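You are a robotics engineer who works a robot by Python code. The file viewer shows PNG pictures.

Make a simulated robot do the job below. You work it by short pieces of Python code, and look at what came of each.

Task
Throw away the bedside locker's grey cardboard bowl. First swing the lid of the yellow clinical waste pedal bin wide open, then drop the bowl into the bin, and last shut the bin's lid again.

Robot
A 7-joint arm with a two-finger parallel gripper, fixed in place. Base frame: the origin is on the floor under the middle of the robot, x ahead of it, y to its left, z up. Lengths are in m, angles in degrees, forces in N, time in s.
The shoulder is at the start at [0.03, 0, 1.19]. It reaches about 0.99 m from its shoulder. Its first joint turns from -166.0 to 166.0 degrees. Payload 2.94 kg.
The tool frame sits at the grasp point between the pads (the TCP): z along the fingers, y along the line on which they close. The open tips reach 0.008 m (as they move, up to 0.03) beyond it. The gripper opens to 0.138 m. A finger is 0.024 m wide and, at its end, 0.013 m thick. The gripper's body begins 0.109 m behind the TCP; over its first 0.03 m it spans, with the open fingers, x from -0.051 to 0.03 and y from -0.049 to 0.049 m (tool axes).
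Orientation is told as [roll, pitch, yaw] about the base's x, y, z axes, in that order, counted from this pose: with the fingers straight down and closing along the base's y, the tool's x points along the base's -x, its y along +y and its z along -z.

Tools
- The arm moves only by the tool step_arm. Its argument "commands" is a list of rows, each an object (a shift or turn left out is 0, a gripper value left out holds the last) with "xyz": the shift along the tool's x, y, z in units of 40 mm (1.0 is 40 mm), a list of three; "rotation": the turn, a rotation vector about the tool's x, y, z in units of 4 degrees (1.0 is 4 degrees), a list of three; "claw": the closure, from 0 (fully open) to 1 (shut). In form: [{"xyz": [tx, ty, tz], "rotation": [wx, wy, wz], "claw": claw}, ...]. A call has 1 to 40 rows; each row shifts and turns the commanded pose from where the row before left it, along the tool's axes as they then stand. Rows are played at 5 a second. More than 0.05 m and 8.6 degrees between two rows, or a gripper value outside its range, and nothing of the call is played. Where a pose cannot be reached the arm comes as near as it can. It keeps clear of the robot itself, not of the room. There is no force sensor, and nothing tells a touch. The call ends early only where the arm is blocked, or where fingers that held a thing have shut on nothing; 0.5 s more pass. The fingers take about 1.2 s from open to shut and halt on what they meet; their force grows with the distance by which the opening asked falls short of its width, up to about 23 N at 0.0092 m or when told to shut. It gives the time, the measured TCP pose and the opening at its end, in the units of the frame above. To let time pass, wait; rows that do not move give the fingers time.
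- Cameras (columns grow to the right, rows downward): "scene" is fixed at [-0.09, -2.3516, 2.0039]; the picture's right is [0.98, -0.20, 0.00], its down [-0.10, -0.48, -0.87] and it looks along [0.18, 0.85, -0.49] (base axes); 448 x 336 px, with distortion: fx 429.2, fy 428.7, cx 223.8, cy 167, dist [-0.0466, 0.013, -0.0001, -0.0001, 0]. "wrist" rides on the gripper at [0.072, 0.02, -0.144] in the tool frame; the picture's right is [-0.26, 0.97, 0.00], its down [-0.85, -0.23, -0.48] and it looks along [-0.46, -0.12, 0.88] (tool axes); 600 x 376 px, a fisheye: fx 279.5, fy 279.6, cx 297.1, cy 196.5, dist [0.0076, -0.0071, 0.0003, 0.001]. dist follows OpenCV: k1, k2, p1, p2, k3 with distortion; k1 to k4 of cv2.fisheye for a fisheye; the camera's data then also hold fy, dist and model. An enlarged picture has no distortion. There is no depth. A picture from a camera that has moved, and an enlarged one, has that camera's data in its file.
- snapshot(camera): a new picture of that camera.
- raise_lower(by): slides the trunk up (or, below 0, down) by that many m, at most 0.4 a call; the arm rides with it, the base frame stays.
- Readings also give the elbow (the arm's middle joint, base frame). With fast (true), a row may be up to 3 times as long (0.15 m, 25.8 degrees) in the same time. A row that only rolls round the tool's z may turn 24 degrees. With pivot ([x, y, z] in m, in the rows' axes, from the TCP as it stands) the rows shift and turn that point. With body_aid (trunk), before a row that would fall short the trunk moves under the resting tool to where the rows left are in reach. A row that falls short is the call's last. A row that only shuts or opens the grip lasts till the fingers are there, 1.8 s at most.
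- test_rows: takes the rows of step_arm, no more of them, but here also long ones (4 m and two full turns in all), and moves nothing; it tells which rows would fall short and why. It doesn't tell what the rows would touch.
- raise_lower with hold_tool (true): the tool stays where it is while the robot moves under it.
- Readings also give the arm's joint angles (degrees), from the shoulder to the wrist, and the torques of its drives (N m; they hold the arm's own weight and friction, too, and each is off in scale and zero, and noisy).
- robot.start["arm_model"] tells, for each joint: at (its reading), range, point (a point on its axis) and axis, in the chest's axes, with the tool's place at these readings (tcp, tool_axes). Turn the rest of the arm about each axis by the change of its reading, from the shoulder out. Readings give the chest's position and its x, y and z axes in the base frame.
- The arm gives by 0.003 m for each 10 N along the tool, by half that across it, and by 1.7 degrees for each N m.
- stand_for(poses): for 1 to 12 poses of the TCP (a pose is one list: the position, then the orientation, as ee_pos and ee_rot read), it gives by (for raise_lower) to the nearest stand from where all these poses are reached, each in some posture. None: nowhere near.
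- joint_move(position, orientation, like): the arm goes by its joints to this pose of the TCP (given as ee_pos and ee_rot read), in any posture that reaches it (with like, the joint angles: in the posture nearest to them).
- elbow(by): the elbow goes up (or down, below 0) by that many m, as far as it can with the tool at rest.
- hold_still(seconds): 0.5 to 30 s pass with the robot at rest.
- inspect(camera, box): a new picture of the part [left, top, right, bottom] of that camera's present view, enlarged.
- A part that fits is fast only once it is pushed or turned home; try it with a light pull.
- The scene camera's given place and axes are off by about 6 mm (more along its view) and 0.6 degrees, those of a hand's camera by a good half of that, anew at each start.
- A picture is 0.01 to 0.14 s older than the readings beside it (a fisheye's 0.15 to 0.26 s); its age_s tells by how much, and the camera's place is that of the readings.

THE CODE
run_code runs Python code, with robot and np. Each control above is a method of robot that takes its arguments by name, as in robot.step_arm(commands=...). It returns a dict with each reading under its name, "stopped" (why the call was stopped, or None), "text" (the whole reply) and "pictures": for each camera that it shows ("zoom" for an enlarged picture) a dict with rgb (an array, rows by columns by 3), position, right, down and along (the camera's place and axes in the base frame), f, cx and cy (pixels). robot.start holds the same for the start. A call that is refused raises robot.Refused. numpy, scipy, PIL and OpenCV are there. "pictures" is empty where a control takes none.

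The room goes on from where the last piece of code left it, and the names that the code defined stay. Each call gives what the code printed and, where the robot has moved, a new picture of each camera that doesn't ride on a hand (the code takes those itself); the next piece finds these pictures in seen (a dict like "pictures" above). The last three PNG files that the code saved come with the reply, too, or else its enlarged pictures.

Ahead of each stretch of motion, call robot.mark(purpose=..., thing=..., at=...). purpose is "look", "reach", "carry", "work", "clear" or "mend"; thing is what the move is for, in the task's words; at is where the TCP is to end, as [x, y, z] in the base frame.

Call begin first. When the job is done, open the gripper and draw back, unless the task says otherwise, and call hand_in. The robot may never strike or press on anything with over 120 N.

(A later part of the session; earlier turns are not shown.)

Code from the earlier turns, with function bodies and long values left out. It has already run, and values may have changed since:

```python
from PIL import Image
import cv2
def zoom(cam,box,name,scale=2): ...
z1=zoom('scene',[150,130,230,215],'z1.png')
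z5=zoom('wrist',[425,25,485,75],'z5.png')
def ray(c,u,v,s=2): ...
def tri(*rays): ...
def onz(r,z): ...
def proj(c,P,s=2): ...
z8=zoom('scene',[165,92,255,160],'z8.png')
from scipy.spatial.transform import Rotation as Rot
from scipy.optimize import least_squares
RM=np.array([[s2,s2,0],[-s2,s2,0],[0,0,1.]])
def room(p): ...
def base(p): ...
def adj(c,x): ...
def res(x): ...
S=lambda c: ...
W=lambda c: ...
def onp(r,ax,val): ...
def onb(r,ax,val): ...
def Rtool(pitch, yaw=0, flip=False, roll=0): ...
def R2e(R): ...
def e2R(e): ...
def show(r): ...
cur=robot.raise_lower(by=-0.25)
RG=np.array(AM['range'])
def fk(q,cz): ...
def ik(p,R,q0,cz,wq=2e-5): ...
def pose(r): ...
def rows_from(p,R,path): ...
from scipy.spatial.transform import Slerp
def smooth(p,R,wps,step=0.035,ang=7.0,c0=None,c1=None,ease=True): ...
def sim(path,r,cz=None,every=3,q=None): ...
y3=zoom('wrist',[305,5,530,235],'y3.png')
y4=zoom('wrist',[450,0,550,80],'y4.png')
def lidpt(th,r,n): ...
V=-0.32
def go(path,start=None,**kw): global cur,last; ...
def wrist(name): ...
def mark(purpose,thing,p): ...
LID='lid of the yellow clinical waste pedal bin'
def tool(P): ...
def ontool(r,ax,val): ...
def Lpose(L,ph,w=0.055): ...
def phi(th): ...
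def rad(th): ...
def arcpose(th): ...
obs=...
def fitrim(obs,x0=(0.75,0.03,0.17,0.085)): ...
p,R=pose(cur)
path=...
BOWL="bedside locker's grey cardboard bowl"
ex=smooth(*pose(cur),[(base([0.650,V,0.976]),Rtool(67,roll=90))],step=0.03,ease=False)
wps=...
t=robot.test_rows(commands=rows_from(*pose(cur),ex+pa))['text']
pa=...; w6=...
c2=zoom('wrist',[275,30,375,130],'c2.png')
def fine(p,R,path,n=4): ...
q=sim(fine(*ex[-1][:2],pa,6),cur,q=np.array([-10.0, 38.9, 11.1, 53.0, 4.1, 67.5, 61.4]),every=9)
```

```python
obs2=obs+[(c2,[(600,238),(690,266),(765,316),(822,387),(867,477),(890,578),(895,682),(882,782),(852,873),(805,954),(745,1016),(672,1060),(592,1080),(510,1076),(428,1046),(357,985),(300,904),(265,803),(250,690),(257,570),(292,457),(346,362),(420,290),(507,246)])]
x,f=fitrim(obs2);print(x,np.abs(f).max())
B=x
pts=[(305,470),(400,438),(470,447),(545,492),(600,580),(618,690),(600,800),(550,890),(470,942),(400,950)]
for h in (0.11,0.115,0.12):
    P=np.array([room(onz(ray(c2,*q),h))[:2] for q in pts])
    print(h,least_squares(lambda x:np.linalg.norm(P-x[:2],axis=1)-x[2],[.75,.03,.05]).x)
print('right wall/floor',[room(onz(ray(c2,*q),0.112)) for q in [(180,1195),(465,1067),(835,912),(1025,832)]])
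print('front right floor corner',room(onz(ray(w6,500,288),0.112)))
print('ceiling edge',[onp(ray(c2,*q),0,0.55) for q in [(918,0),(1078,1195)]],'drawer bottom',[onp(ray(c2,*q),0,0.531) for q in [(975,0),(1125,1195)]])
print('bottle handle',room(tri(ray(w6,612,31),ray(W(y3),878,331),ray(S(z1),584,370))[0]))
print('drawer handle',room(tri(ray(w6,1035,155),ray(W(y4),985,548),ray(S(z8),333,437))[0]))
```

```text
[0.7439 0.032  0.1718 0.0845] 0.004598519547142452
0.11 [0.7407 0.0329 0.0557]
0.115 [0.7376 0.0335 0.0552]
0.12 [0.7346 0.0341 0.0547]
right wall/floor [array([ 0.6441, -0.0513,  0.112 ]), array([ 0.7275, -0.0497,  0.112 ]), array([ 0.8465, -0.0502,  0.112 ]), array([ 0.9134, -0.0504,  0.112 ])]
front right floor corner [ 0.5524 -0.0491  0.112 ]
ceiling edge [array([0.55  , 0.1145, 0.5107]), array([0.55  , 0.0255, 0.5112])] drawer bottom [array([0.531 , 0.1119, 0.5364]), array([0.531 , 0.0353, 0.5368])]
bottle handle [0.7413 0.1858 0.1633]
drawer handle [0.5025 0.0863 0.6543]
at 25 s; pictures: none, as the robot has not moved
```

```python
BOX={'bin':([0.287,-0.483,0],[0.605,-0.157,0.607]),'lid':([0.603,-0.483,0.6],[0.69,-0.157,0.945]),'drawer':([0.523,-0.08,0.51],[0.96,0.38,0.72]),'handle':([0.493,0.075,0.64],[0.53,0.23,0.665]),
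'rwall':([0.55,-0.073,0],[0.96,-0.05,0.72]),'floor':([0.55,-0.073,0],[0.96,0.37,0.112]),'door':([0.07,0.355,0.1],[0.96,0.39,0.54]),'bottle':([0.68,0.18,0.11],[0.8,0.33,0.38]),'wall':([0.757,-1,0],[1,-0.12,2])}
def spheres(q,cz,wd=0.055,held=None):
    p,R,pts=fk(q,cz);s=[]
    for t in np.linspace(.3,1,6): s.append((pts[1]+(pts[3]-pts[1])*t,0.055,'upper'))
    s.append((pts[3],0.07,'elbow'))
    for t in np.linspace(.1,1,8): s.append((pts[3]+(pts[5]-pts[3])*t,0.047,'fore'))
    s.append((pts[5],0.055,'wrist'))
    for l,r,n in [([0,0,-.21],.04,'hand'),([0,.025,-.13],.042,'hand'),([0,-.025,-.13],.042,'hand'),([0,.025,-.16],.042,'hand'),([0,-.025,-.16],.042,'hand'),([-.035,0,-.14],.025,'hand'),([.078,.02,-.155],.025,'cam')]: s.append((p+R@l,r,n))
    for sg in (1,-1):
        for zz in (.02,0,-.03,-.06): s.append((p+R@[0,sg*(wd/2+.008),zz],.014,'finger'))
    if held is not None:
        for l in held: s.append((p+R@l,0.002,'bowl'))
    return s
def clear(q,cz,**k):
    best=(9,)
    for c,r,n in spheres(q,cz,**k):
        c=room(c)
        for b,(lo,hi) in BOX.items():
            d=np.linalg.norm(np.maximum(0,np.maximum(np.array(lo)-c,c-np.array(hi))))-r
            if d<best[0]: best=(round(float(d),3),n,b)
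    return best
def sim(path,r,cz=None,every=3,q=None,**k):
    q=np.array(r['joint angles'],float) if q is None else q;cz=cz or r['chest position'][2]
    for i,(p,R,c) in enumerate(path):
        q,e=ik(p,R,q,cz);_,_,pts=fk(q,cz)
        if i%every==0 or i==len(path)-1: print(i,np.round(q),'e%.3f'%e,'tcp',np.round(room(p),3),'el',np.round(room(pts[3]),2),'wr',np.round(room(pts[5]),2),clear(q,cz,**k))
    return q
def grasp(B,pit=50,yaw=0,sl=25):
    p_,y_,s_=np.radians([pit,yaw,sl]); be=np.arccos(np.tan(s_)*np.tan(p_))-y_
    e=np.array([-np.cos(be),np.sin(be),0]);up=np.array([0,0,1.]);n=e*np.cos(s_)-up*np.sin(s_);d=-e*np.sin(s_)-up*np.cos(s_)
    z=np.array([np.cos(p_)*np.cos(y_),np.cos(p_)*np.sin(y_),-np.sin(p_)])
    patch=np.array(B[:3])+e*(B[3]-0.001)+d*0.014
    return base(patch-z*0.015),RM.T@np.stack([np.cross(n,z),n,z],1),np.degrees(be)
G,RGp,be=grasp(B,50,5);print(room(G),be,room(RGp[:,0]))
def ik_el(p,R,q0,cz,ev):
    def f(q):
        pp,RR,pts=fk(q,cz)
        return np.r_[pp-p,0.2*Rot.from_matrix(RR@R.T).as_rotvec(),0.1*(room(pts[3])[1]-ev)]
    s=least_squares(f,np.clip(q0,RG[:,0]+.01,RG[:,1]-.01),bounds=(RG[:,0],RG[:,1])); return s.x,np.linalg.norm(s.fun)
qc=np.array(cur['joint angles']); P1=base([0.44,0.06,0.50])
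for ev in (-0.2,-0.14):
    q1,e=ik_el(P1,RGp,np.array([-10,75,40,130,-150,60,100.]),0.94,ev);print('ev',ev,q1,e)
    for t in np.linspace(0,1,6):
        q=qc+(q1-qc)*t;print('  ',np.round(room(fk(q,0.94)[0]),3),clear(q,0.94))
    P2=P1-[0,0,.15]
    pa=smooth(P2,RGp,[(G-RGp[:,2]*0.09,RGp),(G,RGp)])
    sim(fine(P2,RGp,pa,2),cur,cz=0.79,q=q1,every=4)
```

```text
[0.6857 0.0917 0.1706] 51.239415341303136 [-0.5177 -0.7053 -0.4843]
ev -0.2 [ -13.7342   82.5453   38.4238  133.1512 -164.       68.753    87.1255] 0.008982731568347427
   [0.447 0.032 0.548] (0.022, 'finger', 'drawer')
   [0.441 0.045 0.533] (0.031, 'finger', 'drawer')
   [0.436 0.055 0.52 ] (0.044, 'finger', 'drawer')
   [0.434 0.06  0.51 ] (0.06, 'finger', 'drawer')
   [0.436 0.062 0.504] (0.054, 'finger', 'drawer')
   [0.441 0.062 0.502] (0.036, 'finger', 'drawer')
0 [ -19.   80.   35.  132. -164.   67.   93.] e0.008 tcp [0.448 0.061 0.346] el [ 0.35 -0.16  0.83] wr [0.28 0.06 0.56] (0.089, 'fore', 'bin')
4 [ -14.   86.   40.  121. -164.   61.   83.] e0.004 tcp [0.504 0.07  0.321] el [ 0.34 -0.19  0.79] wr [0.33 0.06 0.53] (0.059, 'fore', 'bin')
8 [ -16.   92.   41.  107. -163.   53.   78.] e0.000 tcp [0.564 0.079 0.288] el [ 0.35 -0.17  0.75] wr [0.39 0.06 0.5 ] (0.04, 'fore', 'bin')
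12 [ -21.   97.   41.   91. -161.   45.   75.] e0.000 tcp [0.618 0.086 0.248] el [ 0.36 -0.14  0.72] wr [0.44 0.07 0.46] (0.036, 'fore', 'bin')
16 [ -27.  104.   41.   73. -159.   35.   73.] e0.000 tcp [0.664 0.09  0.198] el [ 0.36 -0.1   0.68] wr [0.49 0.07 0.41] (0.019, 'elbow', 'bin')
19 [ -31.  108.   40.   61. -157.   30.   71.] e0.000 tcp [0.686 0.092 0.171] el [ 0.35 -0.08  0.65] wr [0.51 0.08 0.38] (0.014, 'finger', 'floor')
ev -0.14 [ -22.1457   77.2289   32.3615  133.1503 -164.       66.9004   97.7328] 0.00873570988490045
   [0.447 0.032 0.548] (0.022, 'finger', 'drawer')
   [0.436 0.05  0.528] (0.036, 'finger', 'drawer')
   [0.428 0.06  0.512] (0.053, 'finger', 'drawer')
   [0.426 0.064 0.502] (0.071, 'finger', 'drawer')
   [0.43  0.064 0.498] (0.061, 'finger', 'drawer')
   [0.441 0.062 0.501] (0.036, 'finger', 'drawer')
0 [ -19.   79.   35.  132. -164.   66.   93.] e0.008 tcp [0.448 0.061 0.346] el [ 0.35 -0.16  0.83] wr [0.28 0.06 0.56] (0.09, 'fore', 'bin')
4 [ -14.   86.   40.  121. -164.   61.   83.] e0.004 tcp [0.504 0.07  0.321] el [ 0.34 -0.19  0.79] wr [0.33 0.06 0.53] (0.059, 'fore', 'bin')
8 [ -16.   92.   41.  107. -163.   53.   78.] e0.000 tcp [0.564 0.079 0.288] el [ 0.35 -0.17  0.75] wr [0.39 0.06 0.5 ] (0.04, 'fore', 'bin')
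12 [ -21.   97.   41.   91. -161.   45.   75.] e0.000 tcp [0.618 0.086 0.248] el [ 0.36 -0.14  0.72] wr [0.44 0.07 0.46] (0.036, 'fore', 'bin')
16 [ -27.  104.   41.   73. -159.   35.   73.] e0.000 tcp [0.664 0.09  0.198] el [ 0.36 -0.1   0.68] wr [0.49 0.07 0.41] (0.019, 'elbow', 'bin')
19 [ -31.  108.   40.   61. -157.   30.   71.] e0.000 tcp [0.686 0.092 0.171] el [ 0.35 -0.08  0.65] wr [0.51 0.08 0.38] (0.014, 'finger', 'floor')
at 25 s; pictures: none, as the robot has not moved
```

```python
def clear(q,cz,skip=('floor',),n_=1,**k):
    out={}
    for c,r,n in spheres(q,cz,**k):
        c=room(c)
        for b,(lo,hi) in BOX.items():
            if b in skip: continue
            d=np.linalg.norm(np.maximum(0,np.maximum(np.array(lo)-c,c-np.array(hi))))-r
            if b not in out or d<out[b][0]: out[b]=(round(float(d),3),n,b)
    return sorted(out.values())[:n_]
for pit in (48,55):
  for yaw in (10,17,24):
    G,RGp,be=grasp(B,pit,yaw)
    for cz in (0.79,0.81):
      for ev in (-0.04,0.0):
        q1,e=ik_el(G,RGp,np.array([-35,105,30,60,-140,30,70.]),cz,ev)
        print(pit,yaw,round(be),cz,ev,np.round(q1),'%.4f'%e,clear(q1,cz,n_=3))
```

```text
48 10 49 0.79 -0.04 [ -32.  107.   36.   62. -164.   26.   79.] 0.0063 [(0.024, 'elbow', 'bin'), (0.031, 'fore', 'drawer'), (0.05, 'finger', 'bottle')]
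48 10 49 0.79 0.0 [ -36.  104.   29.   62. -164.   25.   89.] 0.0088 [(0.026, 'fore', 'drawer'), (0.05, 'elbow', 'bin'), (0.05, 'finger', 'bottle')]
48 10 49 0.81 -0.04 [ -31.  112.   40.   57. -164.   25.   74.] 0.0067 [(0.022, 'elbow', 'bin'), (0.035, 'fore', 'drawer'), (0.05, 'finger', 'bottle')]
48 10 49 0.81 0.0 [ -36.  108.   31.   57. -164.   24.   85.] 0.0090 [(0.029, 'fore', 'drawer'), (0.05, 'elbow', 'bin'), (0.05, 'finger', 'bottle')]
48 17 42 0.79 -0.04 [ -18.  115.   53.   63. -164.   23.   48.] 0.0106 [(-0.049, 'elbow', 'bin'), (0.03, 'cam', 'rwall'), (0.05, 'fore', 'drawer')]
48 17 42 0.79 0.0 [ -20.  113.   49.   63. -164.   22.   53.] 0.0143 [(-0.036, 'elbow', 'bin'), (0.031, 'cam', 'rwall'), (0.045, 'fore', 'drawer')]
48 17 42 0.81 -0.04 [ -20.  118.   54.   58. -164.   21.   47.] 0.0100 [(-0.036, 'elbow', 'bin'), (0.03, 'cam', 'rwall'), (0.048, 'fore', 'drawer')]
48 17 42 0.81 0.0 [ -20.  118.   54.   58. -164.   21.   47.] 0.0136 [(-0.035, 'elbow', 'bin'), (0.03, 'cam', 'rwall'), (0.048, 'fore', 'drawer')]
48 24 35 0.79 -0.04 [ -15.  115.   52.   63. -164.   16.   41.] 0.0119 [(-0.057, 'elbow', 'bin'), (0.004, 'cam', 'rwall'), (0.051, 'fore', 'drawer')]
48 24 35 0.79 0.0 [ -16.  114.   51.   63. -164.   16.   43.] 0.0158 [(-0.054, 'elbow', 'bin'), (0.004, 'cam', 'rwall'), (0.049, 'fore', 'drawer')]
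48 24 35 0.81 -0.04 [ -16.  118.   53.   58. -164.   14.   39.] 0.0109 [(-0.05, 'elbow', 'bin'), (0.004, 'cam', 'rwall'), (0.051, 'fore', 'drawer')]
48 24 35 0.81 0.0 [ -17.  118.   53.   58. -164.   14.   39.] 0.0147 [(-0.049, 'elbow', 'bin'), (0.004, 'cam', 'rwall'), (0.051, 'fore', 'drawer')]
55 10 38 0.79 -0.04 [ -40.  100.   21.   63. -158.   18.   85.] 0.0000 [(0.008, 'fore', 'drawer'), (0.036, 'cam', 'rwall'), (0.068, 'finger', 'bottle')]
55 10 38 0.79 0.0 [ -44.   98.   14.   63. -164.   16.   99.] 0.0019 [(0.006, 'fore', 'drawer'), (0.037, 'cam', 'rwall'), (0.058, 'fore', 'handle')]
55 10 38 0.81 -0.04 [ -40.  103.   22.   58. -157.   17.   81.] 0.0000 [(0.01, 'fore', 'drawer'), (0.036, 'cam', 'rwall'), (0.068, 'finger', 'bottle')]
55 10 38 0.81 0.0 [ -45.  102.   14.   58. -164.   15.   98.] 0.0017 [(0.008, 'fore', 'drawer'), (0.037, 'cam', 'rwall'), (0.06, 'fore', 'handle')]
55 17 31 0.79 -0.04 [ -34.  101.   26.   64. -164.   15.   76.] 0.0038 [(0.009, 'fore', 'drawer'), (0.012, 'cam', 'rwall'), (0.05, 'elbow', 'bin')]
55 17 31 0.79 0.0 [ -35.  100.   24.   64. -164.   14.   78.] 0.0075 [(0.008, 'fore', 'drawer'), (0.013, 'cam', 'rwall'), (0.056, 'elbow', 'bin')]
55 17 31 0.81 -0.04 [ -34.  104.   27.   59. -164.   14.   74.] 0.0035 [(0.011, 'fore', 'drawer'), (0.012, 'cam', 'rwall'), (0.05, 'elbow', 'bin')]
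55 17 31 0.81 0.0 [ -35.  104.   25.   59. -164.   13.   77.] 0.0071 [(0.009, 'fore', 'drawer'), (0.013, 'cam', 'rwall'), (0.056, 'elbow', 'bin')]
55 24 24 0.79 -0.04 [ -27.  102.   31.   64. -164.   10.   61.] 0.0072 [(-0.012, 'cam', 'rwall'), (0.011, 'fore', 'drawer'), (0.022, 'elbow', 'bin')]
55 24 24 0.79 0.0 [ -28.  102.   30.   63. -164.   10.   63.] 0.0110 [(-0.011, 'cam', 'rwall'), (0.009, 'fore', 'drawer'), (0.026, 'elbow', 'bin')]
55 24 24 0.81 -0.04 [ -28.  106.   32.   59. -164.    9.   60.] 0.0066 [(-0.012, 'cam', 'rwall'), (0.012, 'fore', 'drawer'), (0.023, 'elbow', 'bin')]
55 24 24 0.81 0.0 [ -29.  106.   31.   59. -164.    9.   61.] 0.0104 [(-0.011, 'cam', 'rwall'), (0.011, 'fore', 'drawer'), (0.027, 'elbow', 'bin')]
at 25 s; pictures: none, as the robot has not moved
```

```python
for pit in (40,45,50):
  for yaw in (2,-5,-12):
    G,RGp,be=grasp(B,pit,yaw,sl=28)
    for cz in (0.79,):
      for ev in (-0.02,0.02):
        q1,e=ik_el(G,RGp,np.array([-35,105,30,60,-140,30,70.]),cz,ev)
        print(pit,yaw,round(be),cz,ev,np.round(q1),'%.4f'%e,clear(q1,cz,n_=3,wd=0.04))
```

```text
40 2 62 0.79 -0.02 [ -51.  105.   13.   58. -164.   35.  119.] 0.0052 [(0.044, 'finger', 'bottle'), (0.048, 'fore', 'drawer'), (0.075, 'fore', 'handle')]
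40 2 62 0.79 0.02 [ -54.  105.    8.   58. -164.   34.  126.] 0.0022 [(0.044, 'finger', 'bottle'), (0.048, 'fore', 'drawer'), (0.072, 'elbow', 'handle')]
40 -5 69 0.79 -0.02 [ -41.  112.   36.   52. -162.   40.   94.] 0.0000 [(0.037, 'finger', 'bottle'), (0.055, 'fore', 'drawer'), (0.068, 'elbow', 'bin')]
40 -5 69 0.79 0.02 [ -50.  108.   21.   52. -155.   37.  108.] 0.0000 [(0.037, 'finger', 'bottle'), (0.049, 'fore', 'drawer'), (0.082, 'fore', 'handle')]
40 -12 76 0.79 -0.02 [ -43.  118.   49.   45. -159.   44.   84.] 0.0013 [(0.028, 'finger', 'bottle'), (0.059, 'fore', 'drawer'), (0.08, 'elbow', 'bin')]
40 -12 76 0.79 0.02 [ -49.  113.   33.   44. -148.   41.   94.] 0.0000 [(0.028, 'finger', 'bottle'), (0.052, 'fore', 'drawer'), (0.094, 'elbow', 'handle')]
45 2 56 0.79 -0.02 [ -43.  105.   23.   60. -163.   32.  101.] 0.0000 [(0.036, 'fore', 'drawer'), (0.05, 'finger', 'bottle'), (0.08, 'cam', 'rwall')]
45 2 56 0.79 0.02 [ -51.  102.   11.   60. -162.   29.  116.] 0.0000 [(0.034, 'fore', 'drawer'), (0.05, 'finger', 'bottle'), (0.064, 'fore', 'handle')]
45 -5 63 0.79 -0.02 [ -42.  109.   33.   55. -154.   36.   87.] 0.0000 [(0.037, 'fore', 'drawer'), (0.042, 'finger', 'bottle'), (0.073, 'elbow', 'bin')]
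45 -5 63 0.79 0.02 [ -50.  105.   19.   55. -148.   32.  101.] 0.0000 [(0.032, 'fore', 'drawer'), (0.042, 'finger', 'bottle'), (0.067, 'fore', 'handle')]
45 -12 70 0.79 -0.02 [ -40.  116.   50.   48. -153.   43.   73.] 0.0000 [(0.032, 'finger', 'bottle'), (0.043, 'fore', 'drawer'), (0.067, 'elbow', 'bin')]
45 -12 70 0.79 0.02 [ -49.  109.   29.   48. -139.   36.   88.] 0.0000 [(0.032, 'finger', 'bottle'), (0.033, 'fore', 'drawer'), (0.076, 'fore', 'handle')]
50 2 49 0.79 -0.02 [ -43.  102.   22.   61. -155.   27.   90.] 0.0000 [(0.023, 'fore', 'drawer'), (0.057, 'finger', 'bottle'), (0.067, 'cam', 'rwall')]
50 2 49 0.79 0.02 [ -51.  100.   10.   61. -158.   23.  108.] 0.0000 [(0.022, 'fore', 'drawer'), (0.052, 'fore', 'handle'), (0.057, 'finger', 'bottle')]
50 -5 56 0.79 -0.02 [ -42.  105.   30.   57. -144.   32.   77.] 0.0000 [(0.022, 'fore', 'drawer'), (0.049, 'finger', 'bottle'), (0.071, 'fore', 'handle')]
50 -5 56 0.79 0.02 [ -50.  102.   16.   57. -141.   27.   92.] 0.0000 [(0.019, 'fore', 'drawer'), (0.049, 'finger', 'bottle'), (0.054, 'fore', 'handle')]
50 -12 63 0.79 -0.02 [ -41.  111.   43.   51. -141.   39.   66.] 0.0000 [(0.024, 'fore', 'drawer'), (0.034, 'hand', 'bottle'), (0.07, 'elbow', 'bin')]
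50 -12 63 0.79 0.02 [ -49.  106.   25.   51. -130.   32.   78.] 0.0000 [(0.017, 'fore', 'drawer'), (0.034, 'hand', 'bottle'), (0.061, 'fore', 'handle')]
at 25 s; pictures: none, as the robot has not moved
```

```python
G,RGp,be=grasp(B,42,-7,sl=27); print(room(G),be)
P1=base([0.45,0.125,0.475])
for ev in (0.0,0.05):
    q1,e=ik_el(P1,RGp,np.array([-45,75,15,130,-155,70,110.]),0.94,ev);print('ev',ev,q1,e)
    for t in np.linspace(0,1,9):
        q=qc+(q1-qc)*t;print('  ',np.round(room(fk(q,0.94)[0]),3),clear(q,0.94,n_=2))
    P2=P1-[0,0,.15]
    pa=smooth(P2,RGp,[(G-RGp[:,2]*0.09,RGp),(G,RGp)])
    sim(fine(P2,RGp,pa,2),cur,cz=0.79,q=q1,every=4,wd=0.045,n_=2)
```

```text
[0.7061 0.1058 0.1693] 69.6916678513848
ev 0.0 [ -45.6316   84.3373   28.8722  122.6185 -153.3973   81.644   122.1555] 1.979917277758504e-10
   [0.447 0.032 0.548] [(0.022, 'finger', 'drawer'), (0.053, 'finger', 'handle')]
   [0.432 0.053 0.523] [(0.037, 'finger', 'drawer'), (0.06, 'hand', 'handle')]
   [0.419 0.068 0.502] [(0.054, 'finger', 'drawer'), (0.075, 'hand', 'handle')]
   [0.411 0.078 0.485] [(0.072, 'finger', 'drawer'), (0.092, 'hand', 'handle')]
   [0.408 0.085 0.472] [(0.088, 'finger', 'drawer'), (0.108, 'hand', 'handle')]
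   [0.41  0.091 0.465] [(0.097, 'finger', 'drawer'), (0.114, 'hand', 'handle')]
   [0.419 0.098 0.463] [(0.096, 'finger', 'drawer'), (0.115, 'hand', 'handle')]
   [0.432 0.109 0.466] [(0.072, 'finger', 'drawer'), (0.114, 'hand', 'handle')]
   [0.45  0.125 0.475] [(0.043, 'finger', 'drawer'), (0.105, 'hand', 'handle')]
0 [ -45.   84.   29.  121. -154.   80.  122.] e0.000 tcp [0.458 0.125 0.322] el [ 0.38 -0.    0.8 ] wr [0.26 0.15 0.5 ] [(0.089, 'elbow', 'drawer'), (0.111, 'fore', 'handle')]
4 [ -45.   85.   27.  112. -155.   72.  118.] e0.000 tcp [0.513 0.122 0.299] el [ 0.38 -0.01  0.79] wr [0.31 0.15 0.48] [(0.086, 'elbow', 'drawer'), (0.091, 'fore', 'handle')]
8 [ -44.   88.   26.   99. -155.   62.  114.] e0.000 tcp [0.574 0.119 0.271] el [ 0.38 -0.01  0.77] wr [0.37 0.14 0.45] [(0.07, 'fore', 'handle'), (0.079, 'elbow', 'drawer')]
12 [ -45.   94.   25.   84. -154.   53.  111.] e0.000 tcp [0.631 0.115 0.236] el [ 0.38 -0.    0.73] wr [0.43 0.14 0.42] [(0.046, 'finger', 'bottle'), (0.054, 'fore', 'handle')]
16 [ -48.  102.   24.   64. -152.   42.  106.] e0.000 tcp [0.682 0.109 0.193] el [0.37 0.01 0.68] wr [0.48 0.13 0.37] [(0.032, 'finger', 'bottle'), (0.041, 'fore', 'drawer')]
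19 [ -50.  108.   23.   51. -149.   36.  102.] e0.000 tcp [0.706 0.106 0.169] el [0.35 0.02 0.65] wr [0.51 0.13 0.35] [(0.032, 'finger', 'bottle'), (0.042, 'fore', 'drawer')]
ev 0.05 [ -54.2195   80.2592   22.2671  122.6181 -149.9698   77.0518  130.8116] 8.182879266408795e-12
   [0.447 0.032 0.548] [(0.022, 'finger', 'drawer'), (0.053, 'finger', 'handle')]
   [0.426 0.058 0.519] [(0.043, 'finger', 'drawer'), (0.064, 'hand', 'handle')]
   [0.408 0.075 0.494] [(0.068, 'finger', 'drawer'), (0.084, 'hand', 'handle')]
   [0.395 0.084 0.474] [(0.092, 'finger', 'drawer'), (0.106, 'hand', 'handle')]
   [0.391 0.088 0.46 ] [(0.11, 'finger', 'drawer'), (0.125, 'hand', 'handle')]
   [0.395 0.091 0.453] [(0.118, 'finger', 'drawer'), (0.128, 'hand', 'handle')]
   [0.407 0.096 0.453] [(0.111, 'finger', 'drawer'), (0.127, 'hand', 'handle')]
   [0.426 0.106 0.46 ] [(0.081, 'finger', 'drawer'), (0.121, 'hand', 'handle')]
   [0.45  0.125 0.475] [(0.043, 'finger', 'drawer'), (0.105, 'hand', 'handle')]
0 [ -54.   80.   22.  121. -150.   76.  130.] e0.000 tcp [0.458 0.125 0.322] el [0.38 0.05 0.82] wr [0.26 0.15 0.5 ] [(0.107, 'elbow', 'drawer'), (0.118, 'fore', 'handle')]
4 [ -53.   82.   20.  112. -152.   68.  127.] e0.000 tcp [0.513 0.122 0.299] el [0.38 0.04 0.81] wr [0.31 0.15 0.48] [(0.094, 'fore', 'handle'), (0.1, 'elbow', 'drawer')]
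8 [ -52.   85.   18.   99. -152.   58.  123.] e0.000 tcp [0.574 0.119 0.271] el [0.38 0.03 0.79] wr [0.37 0.14 0.45] [(0.069, 'fore', 'handle'), (0.088, 'elbow', 'drawer')]
12 [ -52.   91.   17.   84. -152.   49.  119.] e0.000 tcp [0.631 0.115 0.236] el [0.38 0.03 0.75] wr [0.43 0.14 0.42] [(0.046, 'finger', 'bottle'), (0.05, 'fore', 'handle')]
16 [ -53.  100.   15.   64. -149.   39.  114.] e0.000 tcp [0.682 0.109 0.193] el [0.37 0.04 0.69] wr [0.48 0.13 0.37] [(0.032, 'finger', 'bottle'), (0.04, 'fore', 'drawer')]
19 [ -54.  107.   15.   51. -145.   33.  109.] e0.000 tcp [0.706 0.106 0.169] el [0.35 0.04 0.65] wr [0.51 0.13 0.35] [(0.032, 'finger', 'bottle'), (0.041, 'fore', 'drawer')]
at 25 s; pictures: none, as the robot has not moved
```

```python
P1=base([0.445,0.12,0.48])
q1,e=ik_el(P1,RGp,np.array([-45,75,15,130,-155,70,110.]),0.94,0.01);print(q1,e)
mark('reach',BOWL,P1)
cur=robot.joint_move(position=[float(a) for a in P1],orientation=[float(a) for a in R2e(RGp)],like=[float(a) for a in q1]); show(cur)
print(clear(np.array(cur['joint angles']),0.94,n_=3),clear(np.array(cur['joint angles']),0.79,n_=3))
w7=wrist('w7.png'); c3=zoom('scene',[130,95,300,235],'c3.png')
```

```text
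[ -47.3737   82.5961   27.0619  124.259  -152.7432   81.2644  124.9516] 6.710998879812486e-10
stopped None t 28.1 room [0.4456 0.1203 0.4795] rot [-34.0, -36.2, 86.9] w 0.055
 q [-46.7, 83.0, 27.5, 124.1, -153.2, 81.4, 124.4] 
 tau [-0.06, -17.27, 3.4, 1.52, -0.6, 1.2, -0.03] 
 elbow(room) [0.3834 0.0071 0.9542] chest [0.0008, 0.0001, 0.9411] [-0.16, 0.293]
[(0.045, 'finger', 'drawer'), (0.107, 'hand', 'handle'), (0.146, 'finger', 'rwall')] [(0.094, 'elbow', 'drawer'), (0.117, 'fore', 'handle'), (0.126, 'elbow', 'rwall')]
at 28 s; pictures: scene, w7.png, c3.png
```

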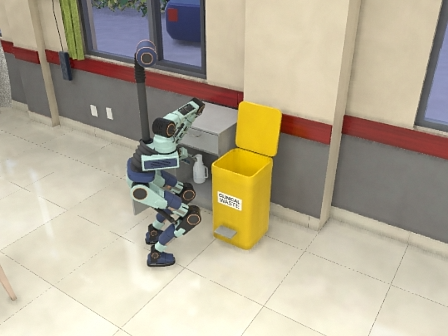

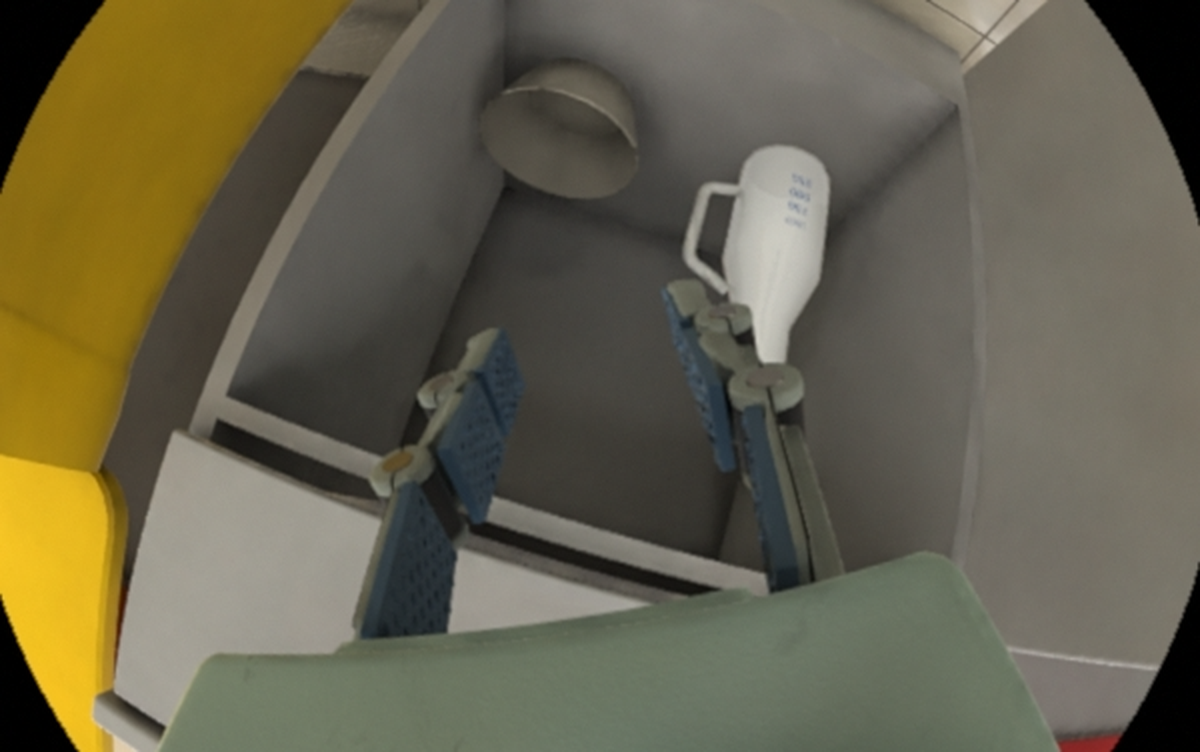

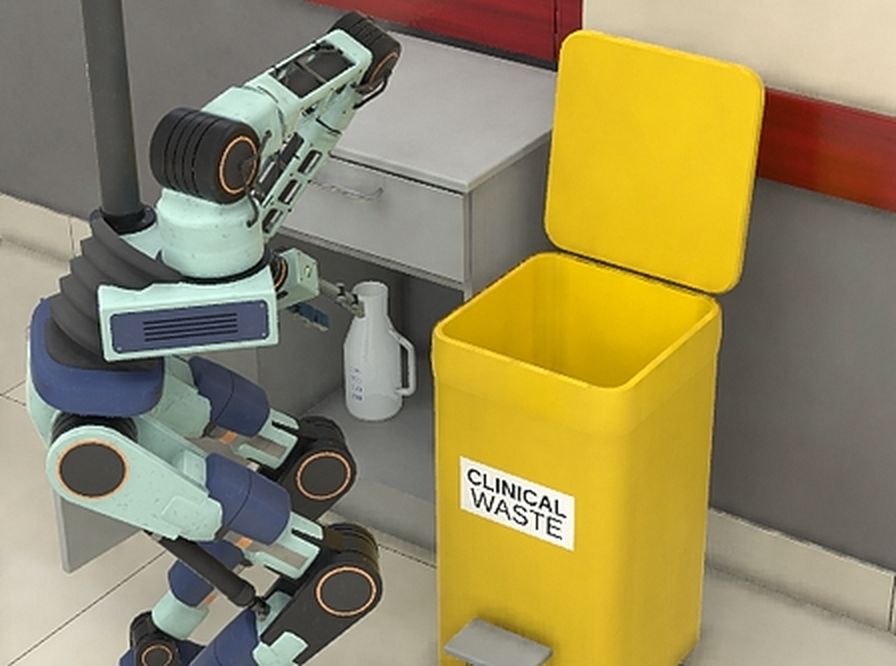

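```python
c4=zoom('wrist',[230,20,330,110],'c4.png')
mark('reach',BOWL,G)
cur=robot.raise_lower(by=-0.15); show(cur)
w8=wrist('w8.png'); c5=zoom('wrist',[225,70,335,165],'c5.png')
```

```text
stopped None t 29.6 room [0.4455 0.1211 0.401 ] rot [-34.0, -36.2, 86.9] w 0.055
 q [-46.5, 82.7, 27.7, 124.4, -153.1, 81.5, 124.3] 
 tau [0.07, -15.97, 3.38, 1.0, -0.65, 1.15, -0.05] 
 elbow(room) [0.3833 0.0047 0.8751] chest [-0.0005, -0.0007, 0.861] [-0.082, 0.372]
at 30 s; pictures: scene, c4.png, w8.png, c5.png
```

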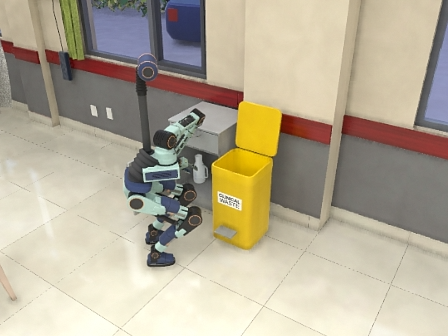

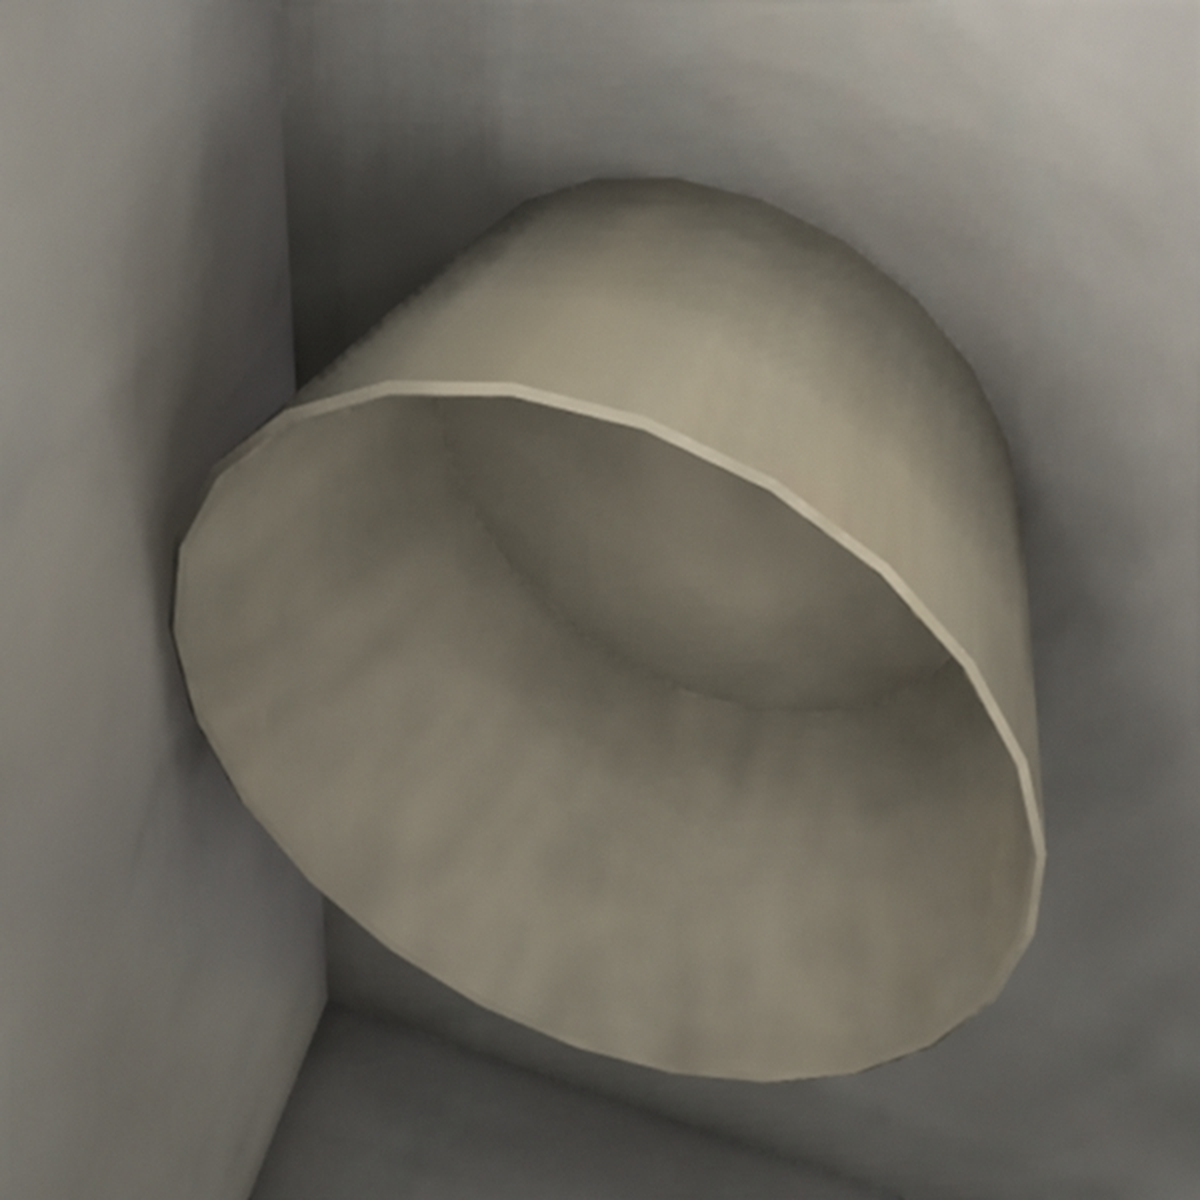

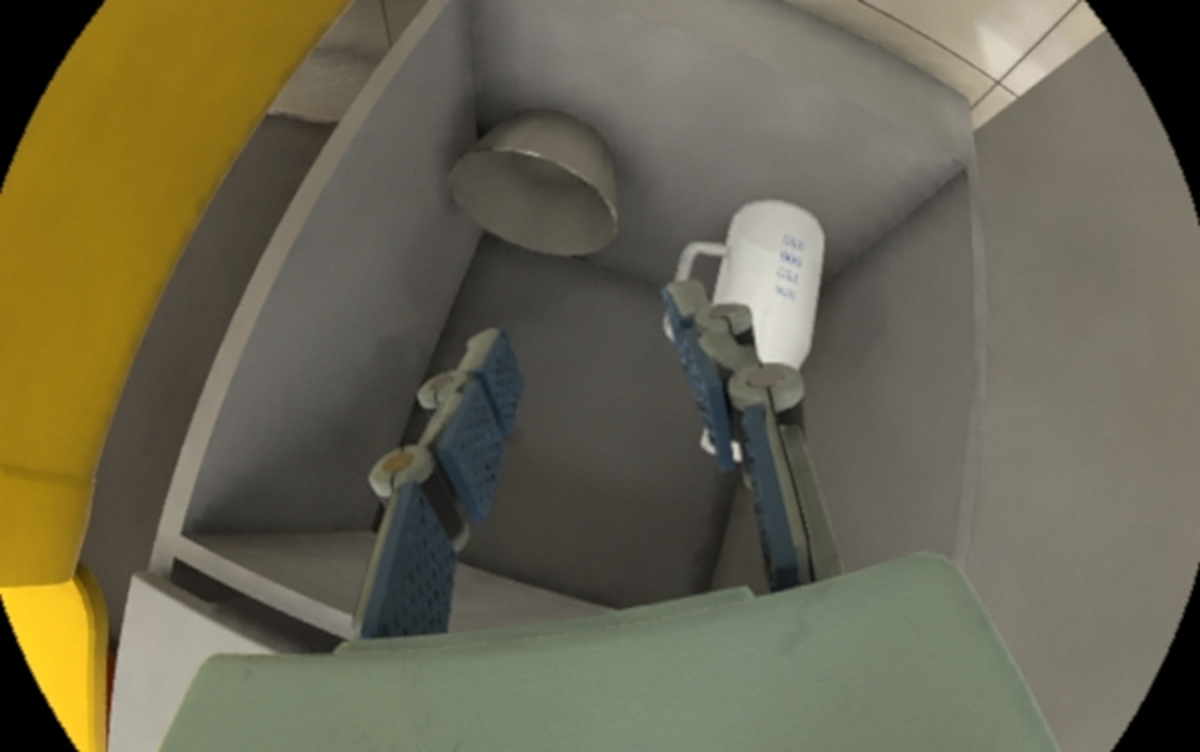

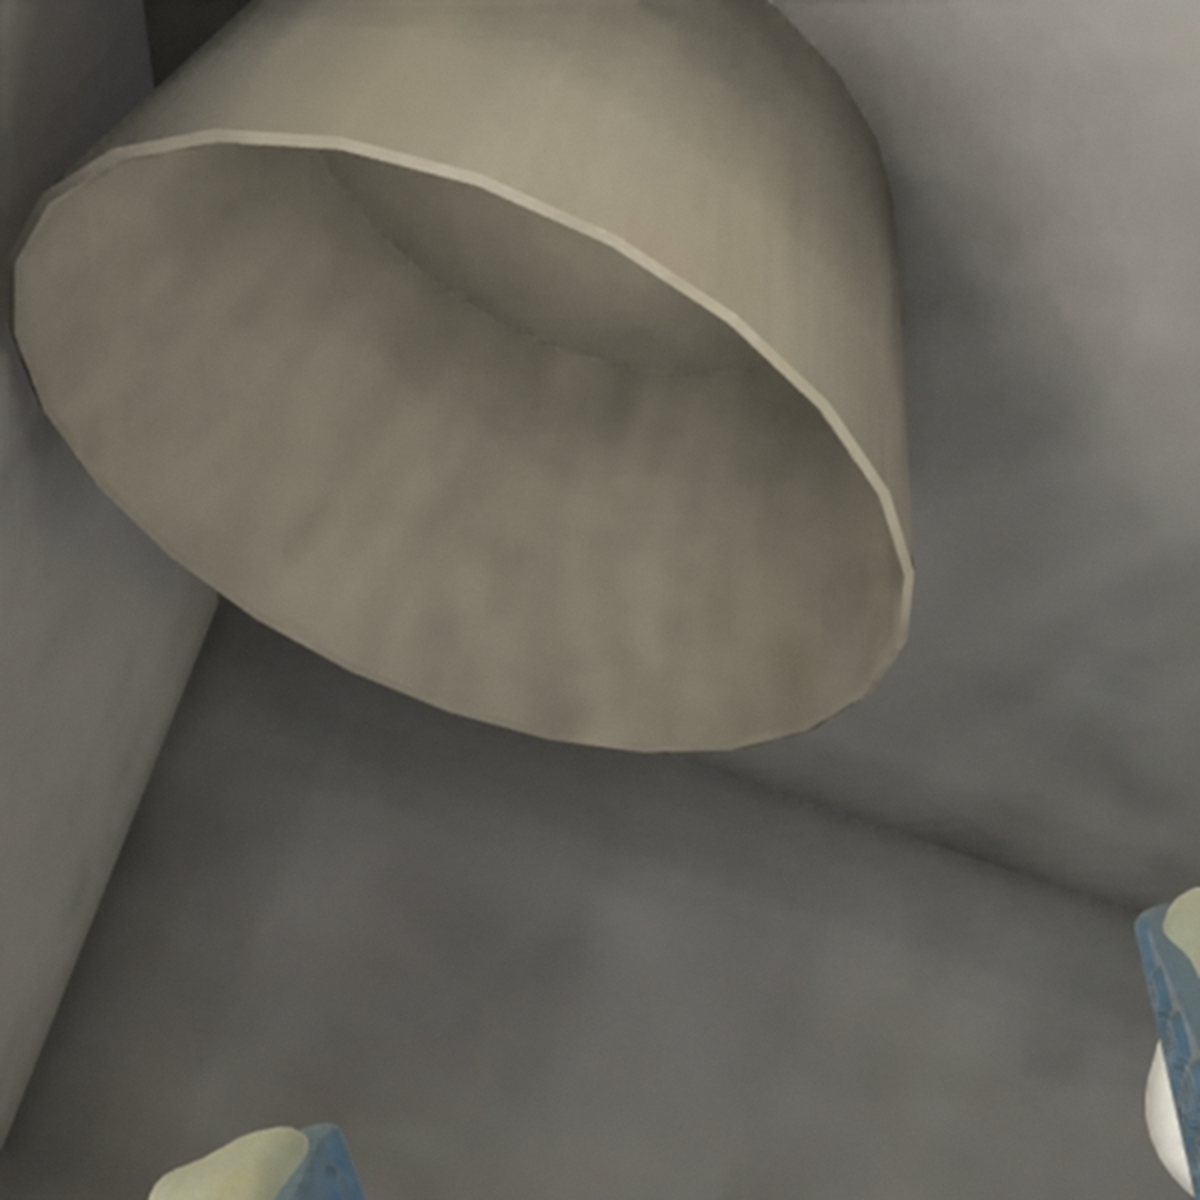

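```python
print(cur['text'])
obs3=obs2+[(c4,[(285,408),(388,381),(513,384),(648,418),(777,481),(888,566),(972,662),(1026,760),(1046,854),(1034,936),(995,1002),(935,1047),(857,1073),(767,1081),(670,1071),(572,1044),(478,1002),(390,948),(312,883),(247,806),(199,722),(173,630),(179,545),(215,468)]),
(c5,[(112,150),(215,129),(343,138),(480,175),(617,236),(735,314),(828,400),(889,490),(914,571),(907,642),(871,693),(810,730),(735,748),(648,751),(550,739),(450,711),(350,670),(255,620),(170,558),(100,488),(45,412),(14,333),(14,262),(45,198)])]
x,f=fitrim(obs3[3:]);print(x,np.abs(f).max()); x2,f=fitrim(obs3);print(x2,np.abs(f).max())
c6=zoom('scene',[110,130,260,270],'c6.png')
```

```text
t: 29.6
ee_pos: [0.2294, 0.4007, 0.401]
ee_rot: [-34.0, -36.2, 86.9]
gripper_width: 0.055
joint angles: [-46.5, 82.7, 27.7, 124.4, -153.1, 81.5, 124.3]
joint torques: [0.07, -15.97, 3.38, 1.0, -0.65, 1.15, -0.05]
elbow: [0.2677, 0.2743, 0.8751]
out of reach, approached as far as the arm can: row 1 (row 1: the arm would meet the robot's body; short by 0.072 m and 0.0 degrees)
trunk travel left (down, up): [-0.082, 0.372]
chest position: [-0.0005, -0.0007, 0.861]
chest axes: [[1.0, 0.0, 0.0], [0.0, 1.0, 0.0], [0.0, 0.0, 1.0]]
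[0.7444 0.0326 0.1719 0.0843] 0.0022972977712658604
[0.7433 0.0326 0.1726 0.0842] 0.00479571737721135
at 30 s; pictures: c6.png
```

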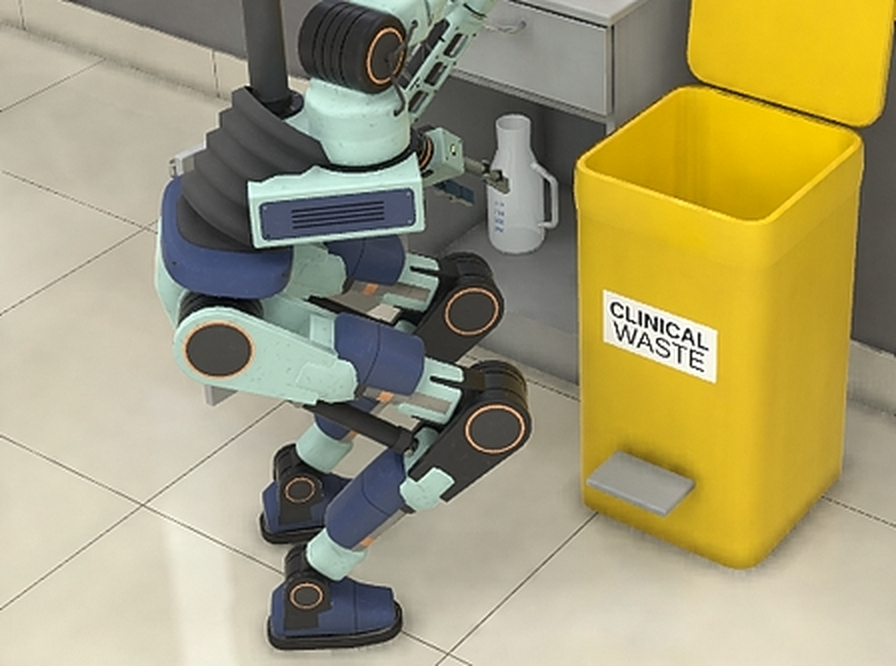

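```python
B=x; G,RGp,be=grasp(B,42,-7,sl=25); print(room(G),be)
PG=G-RGp[:,2]*0.12; print(room(PG))
pa=smooth(*pose(cur),[(PG+[0,0,0.07],RGp)],c1=0.69)
q=sim(fine(*pose(cur),pa,2),cur,every=4,wd=0.045,n_=2)
print(robot.test_rows(commands=rows_from(*pose(cur),pa))['text'])
q=sim(fine(PG,RGp,smooth(PG,RGp,[(G,RGp)]),2),cur,q=q,cz=0.791,every=3,wd=0.045,n_=2)
```

```text
[0.7097 0.1076 0.1693] 72.17391630930918
[0.6212 0.1185 0.2496]
0 [ -46.   83.   27.  123. -153.   80.  124.] e0.000 tcp [0.453 0.121 0.398] el [0.38 0.   0.87] wr [0.25 0.15 0.58] [(0.1, 'finger', 'drawer'), (0.139, 'fore', 'handle')]
4 [ -45.   84.   26.  113. -154.   72.  121.] e0.000 tcp [0.504 0.12  0.374] el [ 0.38 -0.    0.87] wr [0.3  0.14 0.56] [(0.072, 'hand', 'drawer'), (0.11, 'fore', 'handle')]
8 [ -45.   87.   25.  101. -155.   64.  118.] e0.000 tcp [0.563 0.119 0.347] el [ 0.38 -0.01  0.85] wr [0.36 0.14 0.53] [(0.039, 'hand', 'drawer'), (0.076, 'fore', 'handle')]
12 [ -46.   91.   25.   89. -154.   56.  115.] e0.000 tcp [0.614 0.119 0.323] el [ 0.38 -0.    0.82] wr [0.41 0.14 0.5 ] [(0.03, 'hand', 'drawer'), (0.046, 'fore', 'handle')]
13 [ -46.   92.   25.   87. -154.   54.  115.] e0.000 tcp [0.621 0.119 0.32 ] el [ 0.38 -0.    0.82] wr [0.42 0.14 0.5 ] [(0.032, 'hand', 'drawer'), (0.042, 'fore', 'handle')]
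every row is in reach
0 [ -46.   93.   24.   85. -154.   53.  114.] e0.000 tcp [0.627 0.118 0.245] el [ 0.38 -0.    0.74] wr [0.43 0.14 0.43] [(0.046, 'finger', 'bottle'), (0.053, 'fore', 'handle')]
3 [ -47.   97.   24.   76. -153.   48.  112.] e0.000 tcp [0.654 0.114 0.219] el [0.37 0.   0.72] wr [0.45 0.14 0.4 ] [(0.031, 'finger', 'bottle'), (0.047, 'fore', 'drawer')]
6 [ -48.  103.   23.   61. -151.   41.  109.] e0.000 tcp [0.688 0.11  0.189] el [0.36 0.01 0.68] wr [0.49 0.14 0.37] [(0.029, 'finger', 'bottle'), (0.039, 'fore', 'drawer')]
9 [ -50.  109.   23.   49. -148.   35.  105.] e0.000 tcp [0.71  0.108 0.169] el [0.35 0.02 0.65] wr [0.51 0.13 0.35] [(0.029, 'finger', 'bottle'), (0.041, 'fore', 'drawer')]
at 30 s; pictures: scene
```

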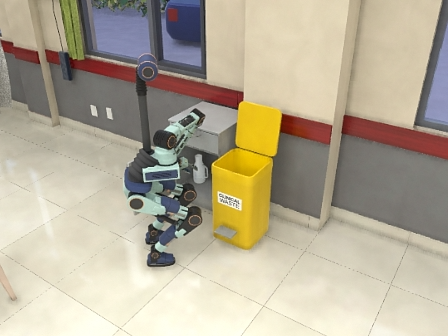

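```python
pa=smooth(*pose(cur),[(base([0.585,0.12,0.328]),RGp)],c1=0.69)
mark('reach',BOWL,G); go(pa)
print(clear(np.array(cur['joint angles']),0.79,n_=3))
if not cur['stopped'] and clear(np.array(cur['joint angles']),0.79)[0][0]>0.025:
    cur=robot.raise_lower(by=-0.07); show(cur); print(cur['text'])
w9=wrist('w9.png'); c6=zoom('scene',[110,130,260,270],'c6.png')
pa=smooth(*pose(cur),[(G-RGp[:,2]*0.07,RGp),(G,RGp)],step=0.025)
print(robot.test_rows(commands=rows_from(*pose(cur),pa))['text'])
q=sim(pa,cur,every=2,wd=0.043,n_=2)
```

```text
stopped None t 31.2 room [0.5853 0.1179 0.3296] rot [-32.6, -37.2, 84.3] w 0.0427
 q [-45.2, 90.0, 25.3, 94.8, -154.4, 59.9, 116.4] 
 tau [1.01, -20.39, 3.4, -1.29, -0.73, 0.92, -0.11] 
 elbow(room) [ 0.3809 -0.0049  0.8288] chest [-0.0005, -0.0007, 0.861] [-0.082, 0.372]
 err [ 0.0003 -0.0021  0.0016] [-0.5056 -0.2063  0.1666]
[(0.066, 'fore', 'handle'), (0.076, 'elbow', 'drawer'), (0.08, 'finger', 'bottle')]
stopped None t 32.6 room [0.5856 0.1185 0.2617] rot [-32.6, -37.3, 84.3] w 0.0427
 q [-45.4, 90.4, 25.0, 94.4, -154.6, 59.8, 116.7] 
 tau [0.43, -19.56, 3.12, -2.03, -0.7, 0.96, -0.11] 
 elbow(room) [ 0.3774 -0.0049  0.7591] chest [0.0002, -0.0, 0.7932] [-0.012, 0.442]
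t: 32.6
ee_pos: [0.3303, 0.4979, 0.2617]
ee_rot: [-32.6, -37.3, 84.3]
gripper_width: 0.0427
joint angles: [-45.4, 90.4, 25.0, 94.4, -154.6, 59.8, 116.7]
joint torques: [0.43, -19.56, 3.12, -2.03, -0.7, 0.96, -0.11]
elbow: [0.2703, 0.2634, 0.7591]
trunk travel left (down, up): [-0.012, 0.442]
chest position: [0.0002, -0.0, 0.7932]
chest axes: [[1.0, 0.0, 0.0], [0.0, 1.0, 0.0], [0.0, 0.0, 1.0]]
every row is in reach
0 [ -45.   91.   25.   93. -155.   58.  116.] e0.000 tcp [0.595 0.118 0.256] el [ 0.38 -0.    0.76] wr [0.4  0.14 0.44] [(0.063, 'fore', 'handle'), (0.073, 'finger', 'bottle')]
2 [ -46.   95.   24.   82. -154.   52.  114.] e0.000 tcp [0.634 0.116 0.233] el [0.38 0.   0.73] wr [0.43 0.14 0.42] [(0.043, 'finger', 'bottle'), (0.054, 'fore', 'handle')]
4 [ -47.  100.   24.   69. -153.   45.  111.] e0.000 tcp [0.669 0.113 0.207] el [0.37 0.01 0.7 ] wr [0.47 0.14 0.39] [(0.03, 'finger', 'bottle'), (0.043, 'fore', 'drawer')]
6 [ -50.  107.   23.   54. -150.   37.  106.] e0.000 tcp [0.702 0.109 0.177] el [0.35 0.02 0.66] wr [0.5  0.13 0.36] [(0.03, 'finger', 'bottle'), (0.039, 'fore', 'drawer')]
7 [ -50.  109.   23.   49. -148.   35.  104.] e0.000 tcp [0.71  0.108 0.169] el [0.35 0.02 0.64] wr [0.51 0.13 0.35] [(0.03, 'finger', 'bottle'), (0.041, 'fore', 'drawer')]
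at 33 s; pictures: scene, w9.png, c6.png
```

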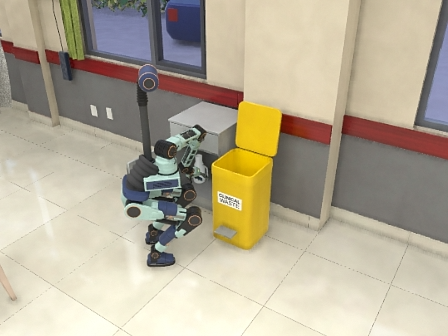

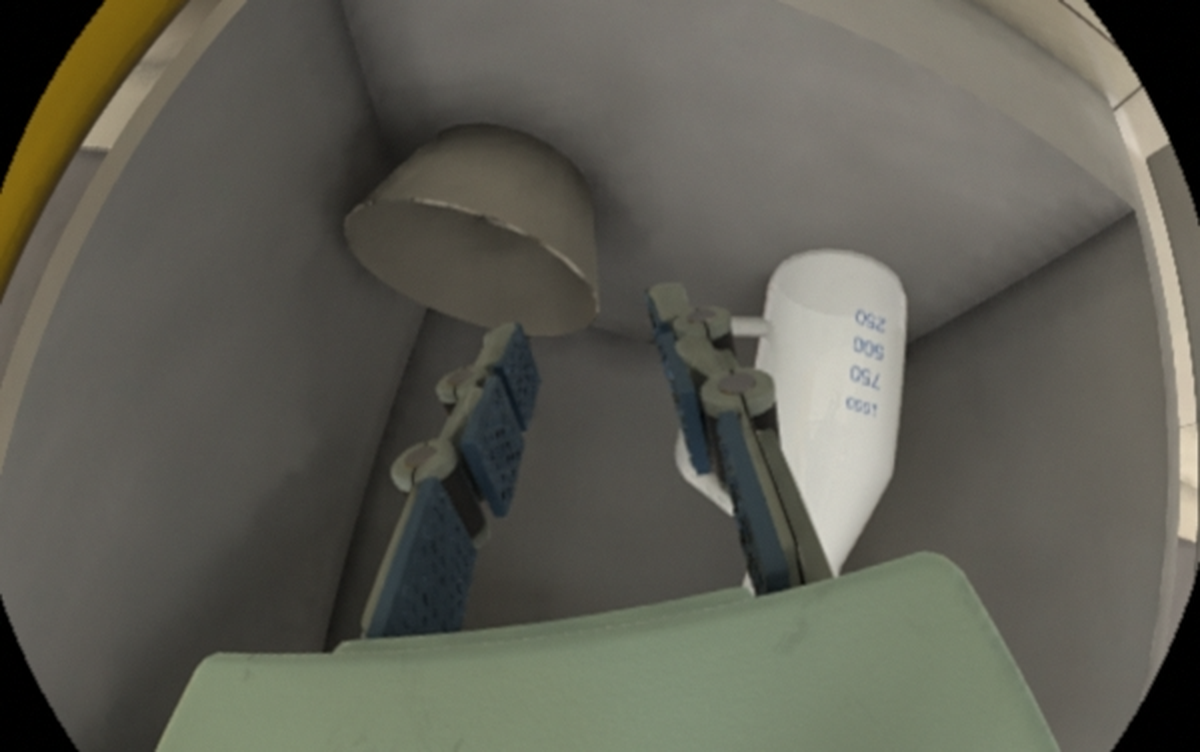

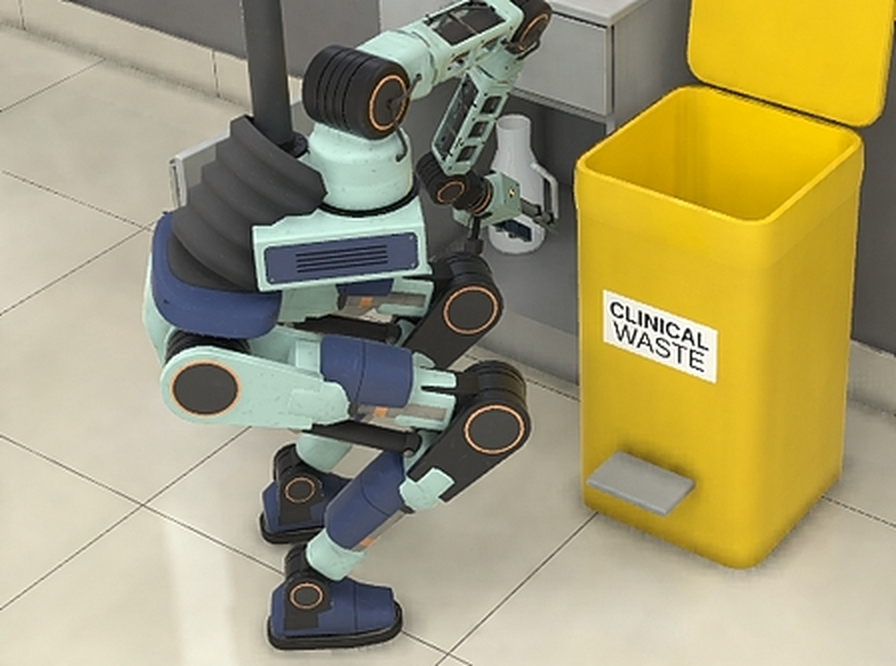

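```python
an=np.radians(np.arange(0,360,3))
def ring(r,z): return base(np.stack([B[0]+r*np.cos(an),B[1]+r*np.sin(an),np.full_like(an,z)],1))
surf=np.vstack([ring(B[3]-t*0.028,B[2]-t*0.06) for t in np.linspace(0,1,13)])
T=(surf-G)@RGp; m=(np.abs(T[:,0])<0.014)&(T[:,2]<0.032); print(T[m].min(0),T[m].max(0))
im=np.array(Image.open('w9.png'))
for u_,v_ in proj(w9,np.vstack([ring(B[3],B[2]),ring(B[3]-.028,B[2]-.06)])): cv2.circle(im,(int(u_),int(v_)),1,(255,0,0),-1)
Image.fromarray(im).save('o.png')
```

```text
[-0.0138 -0.0029 -0.0121] [0.014  0.0009 0.0315]
at 33 s; pictures: o.png
```

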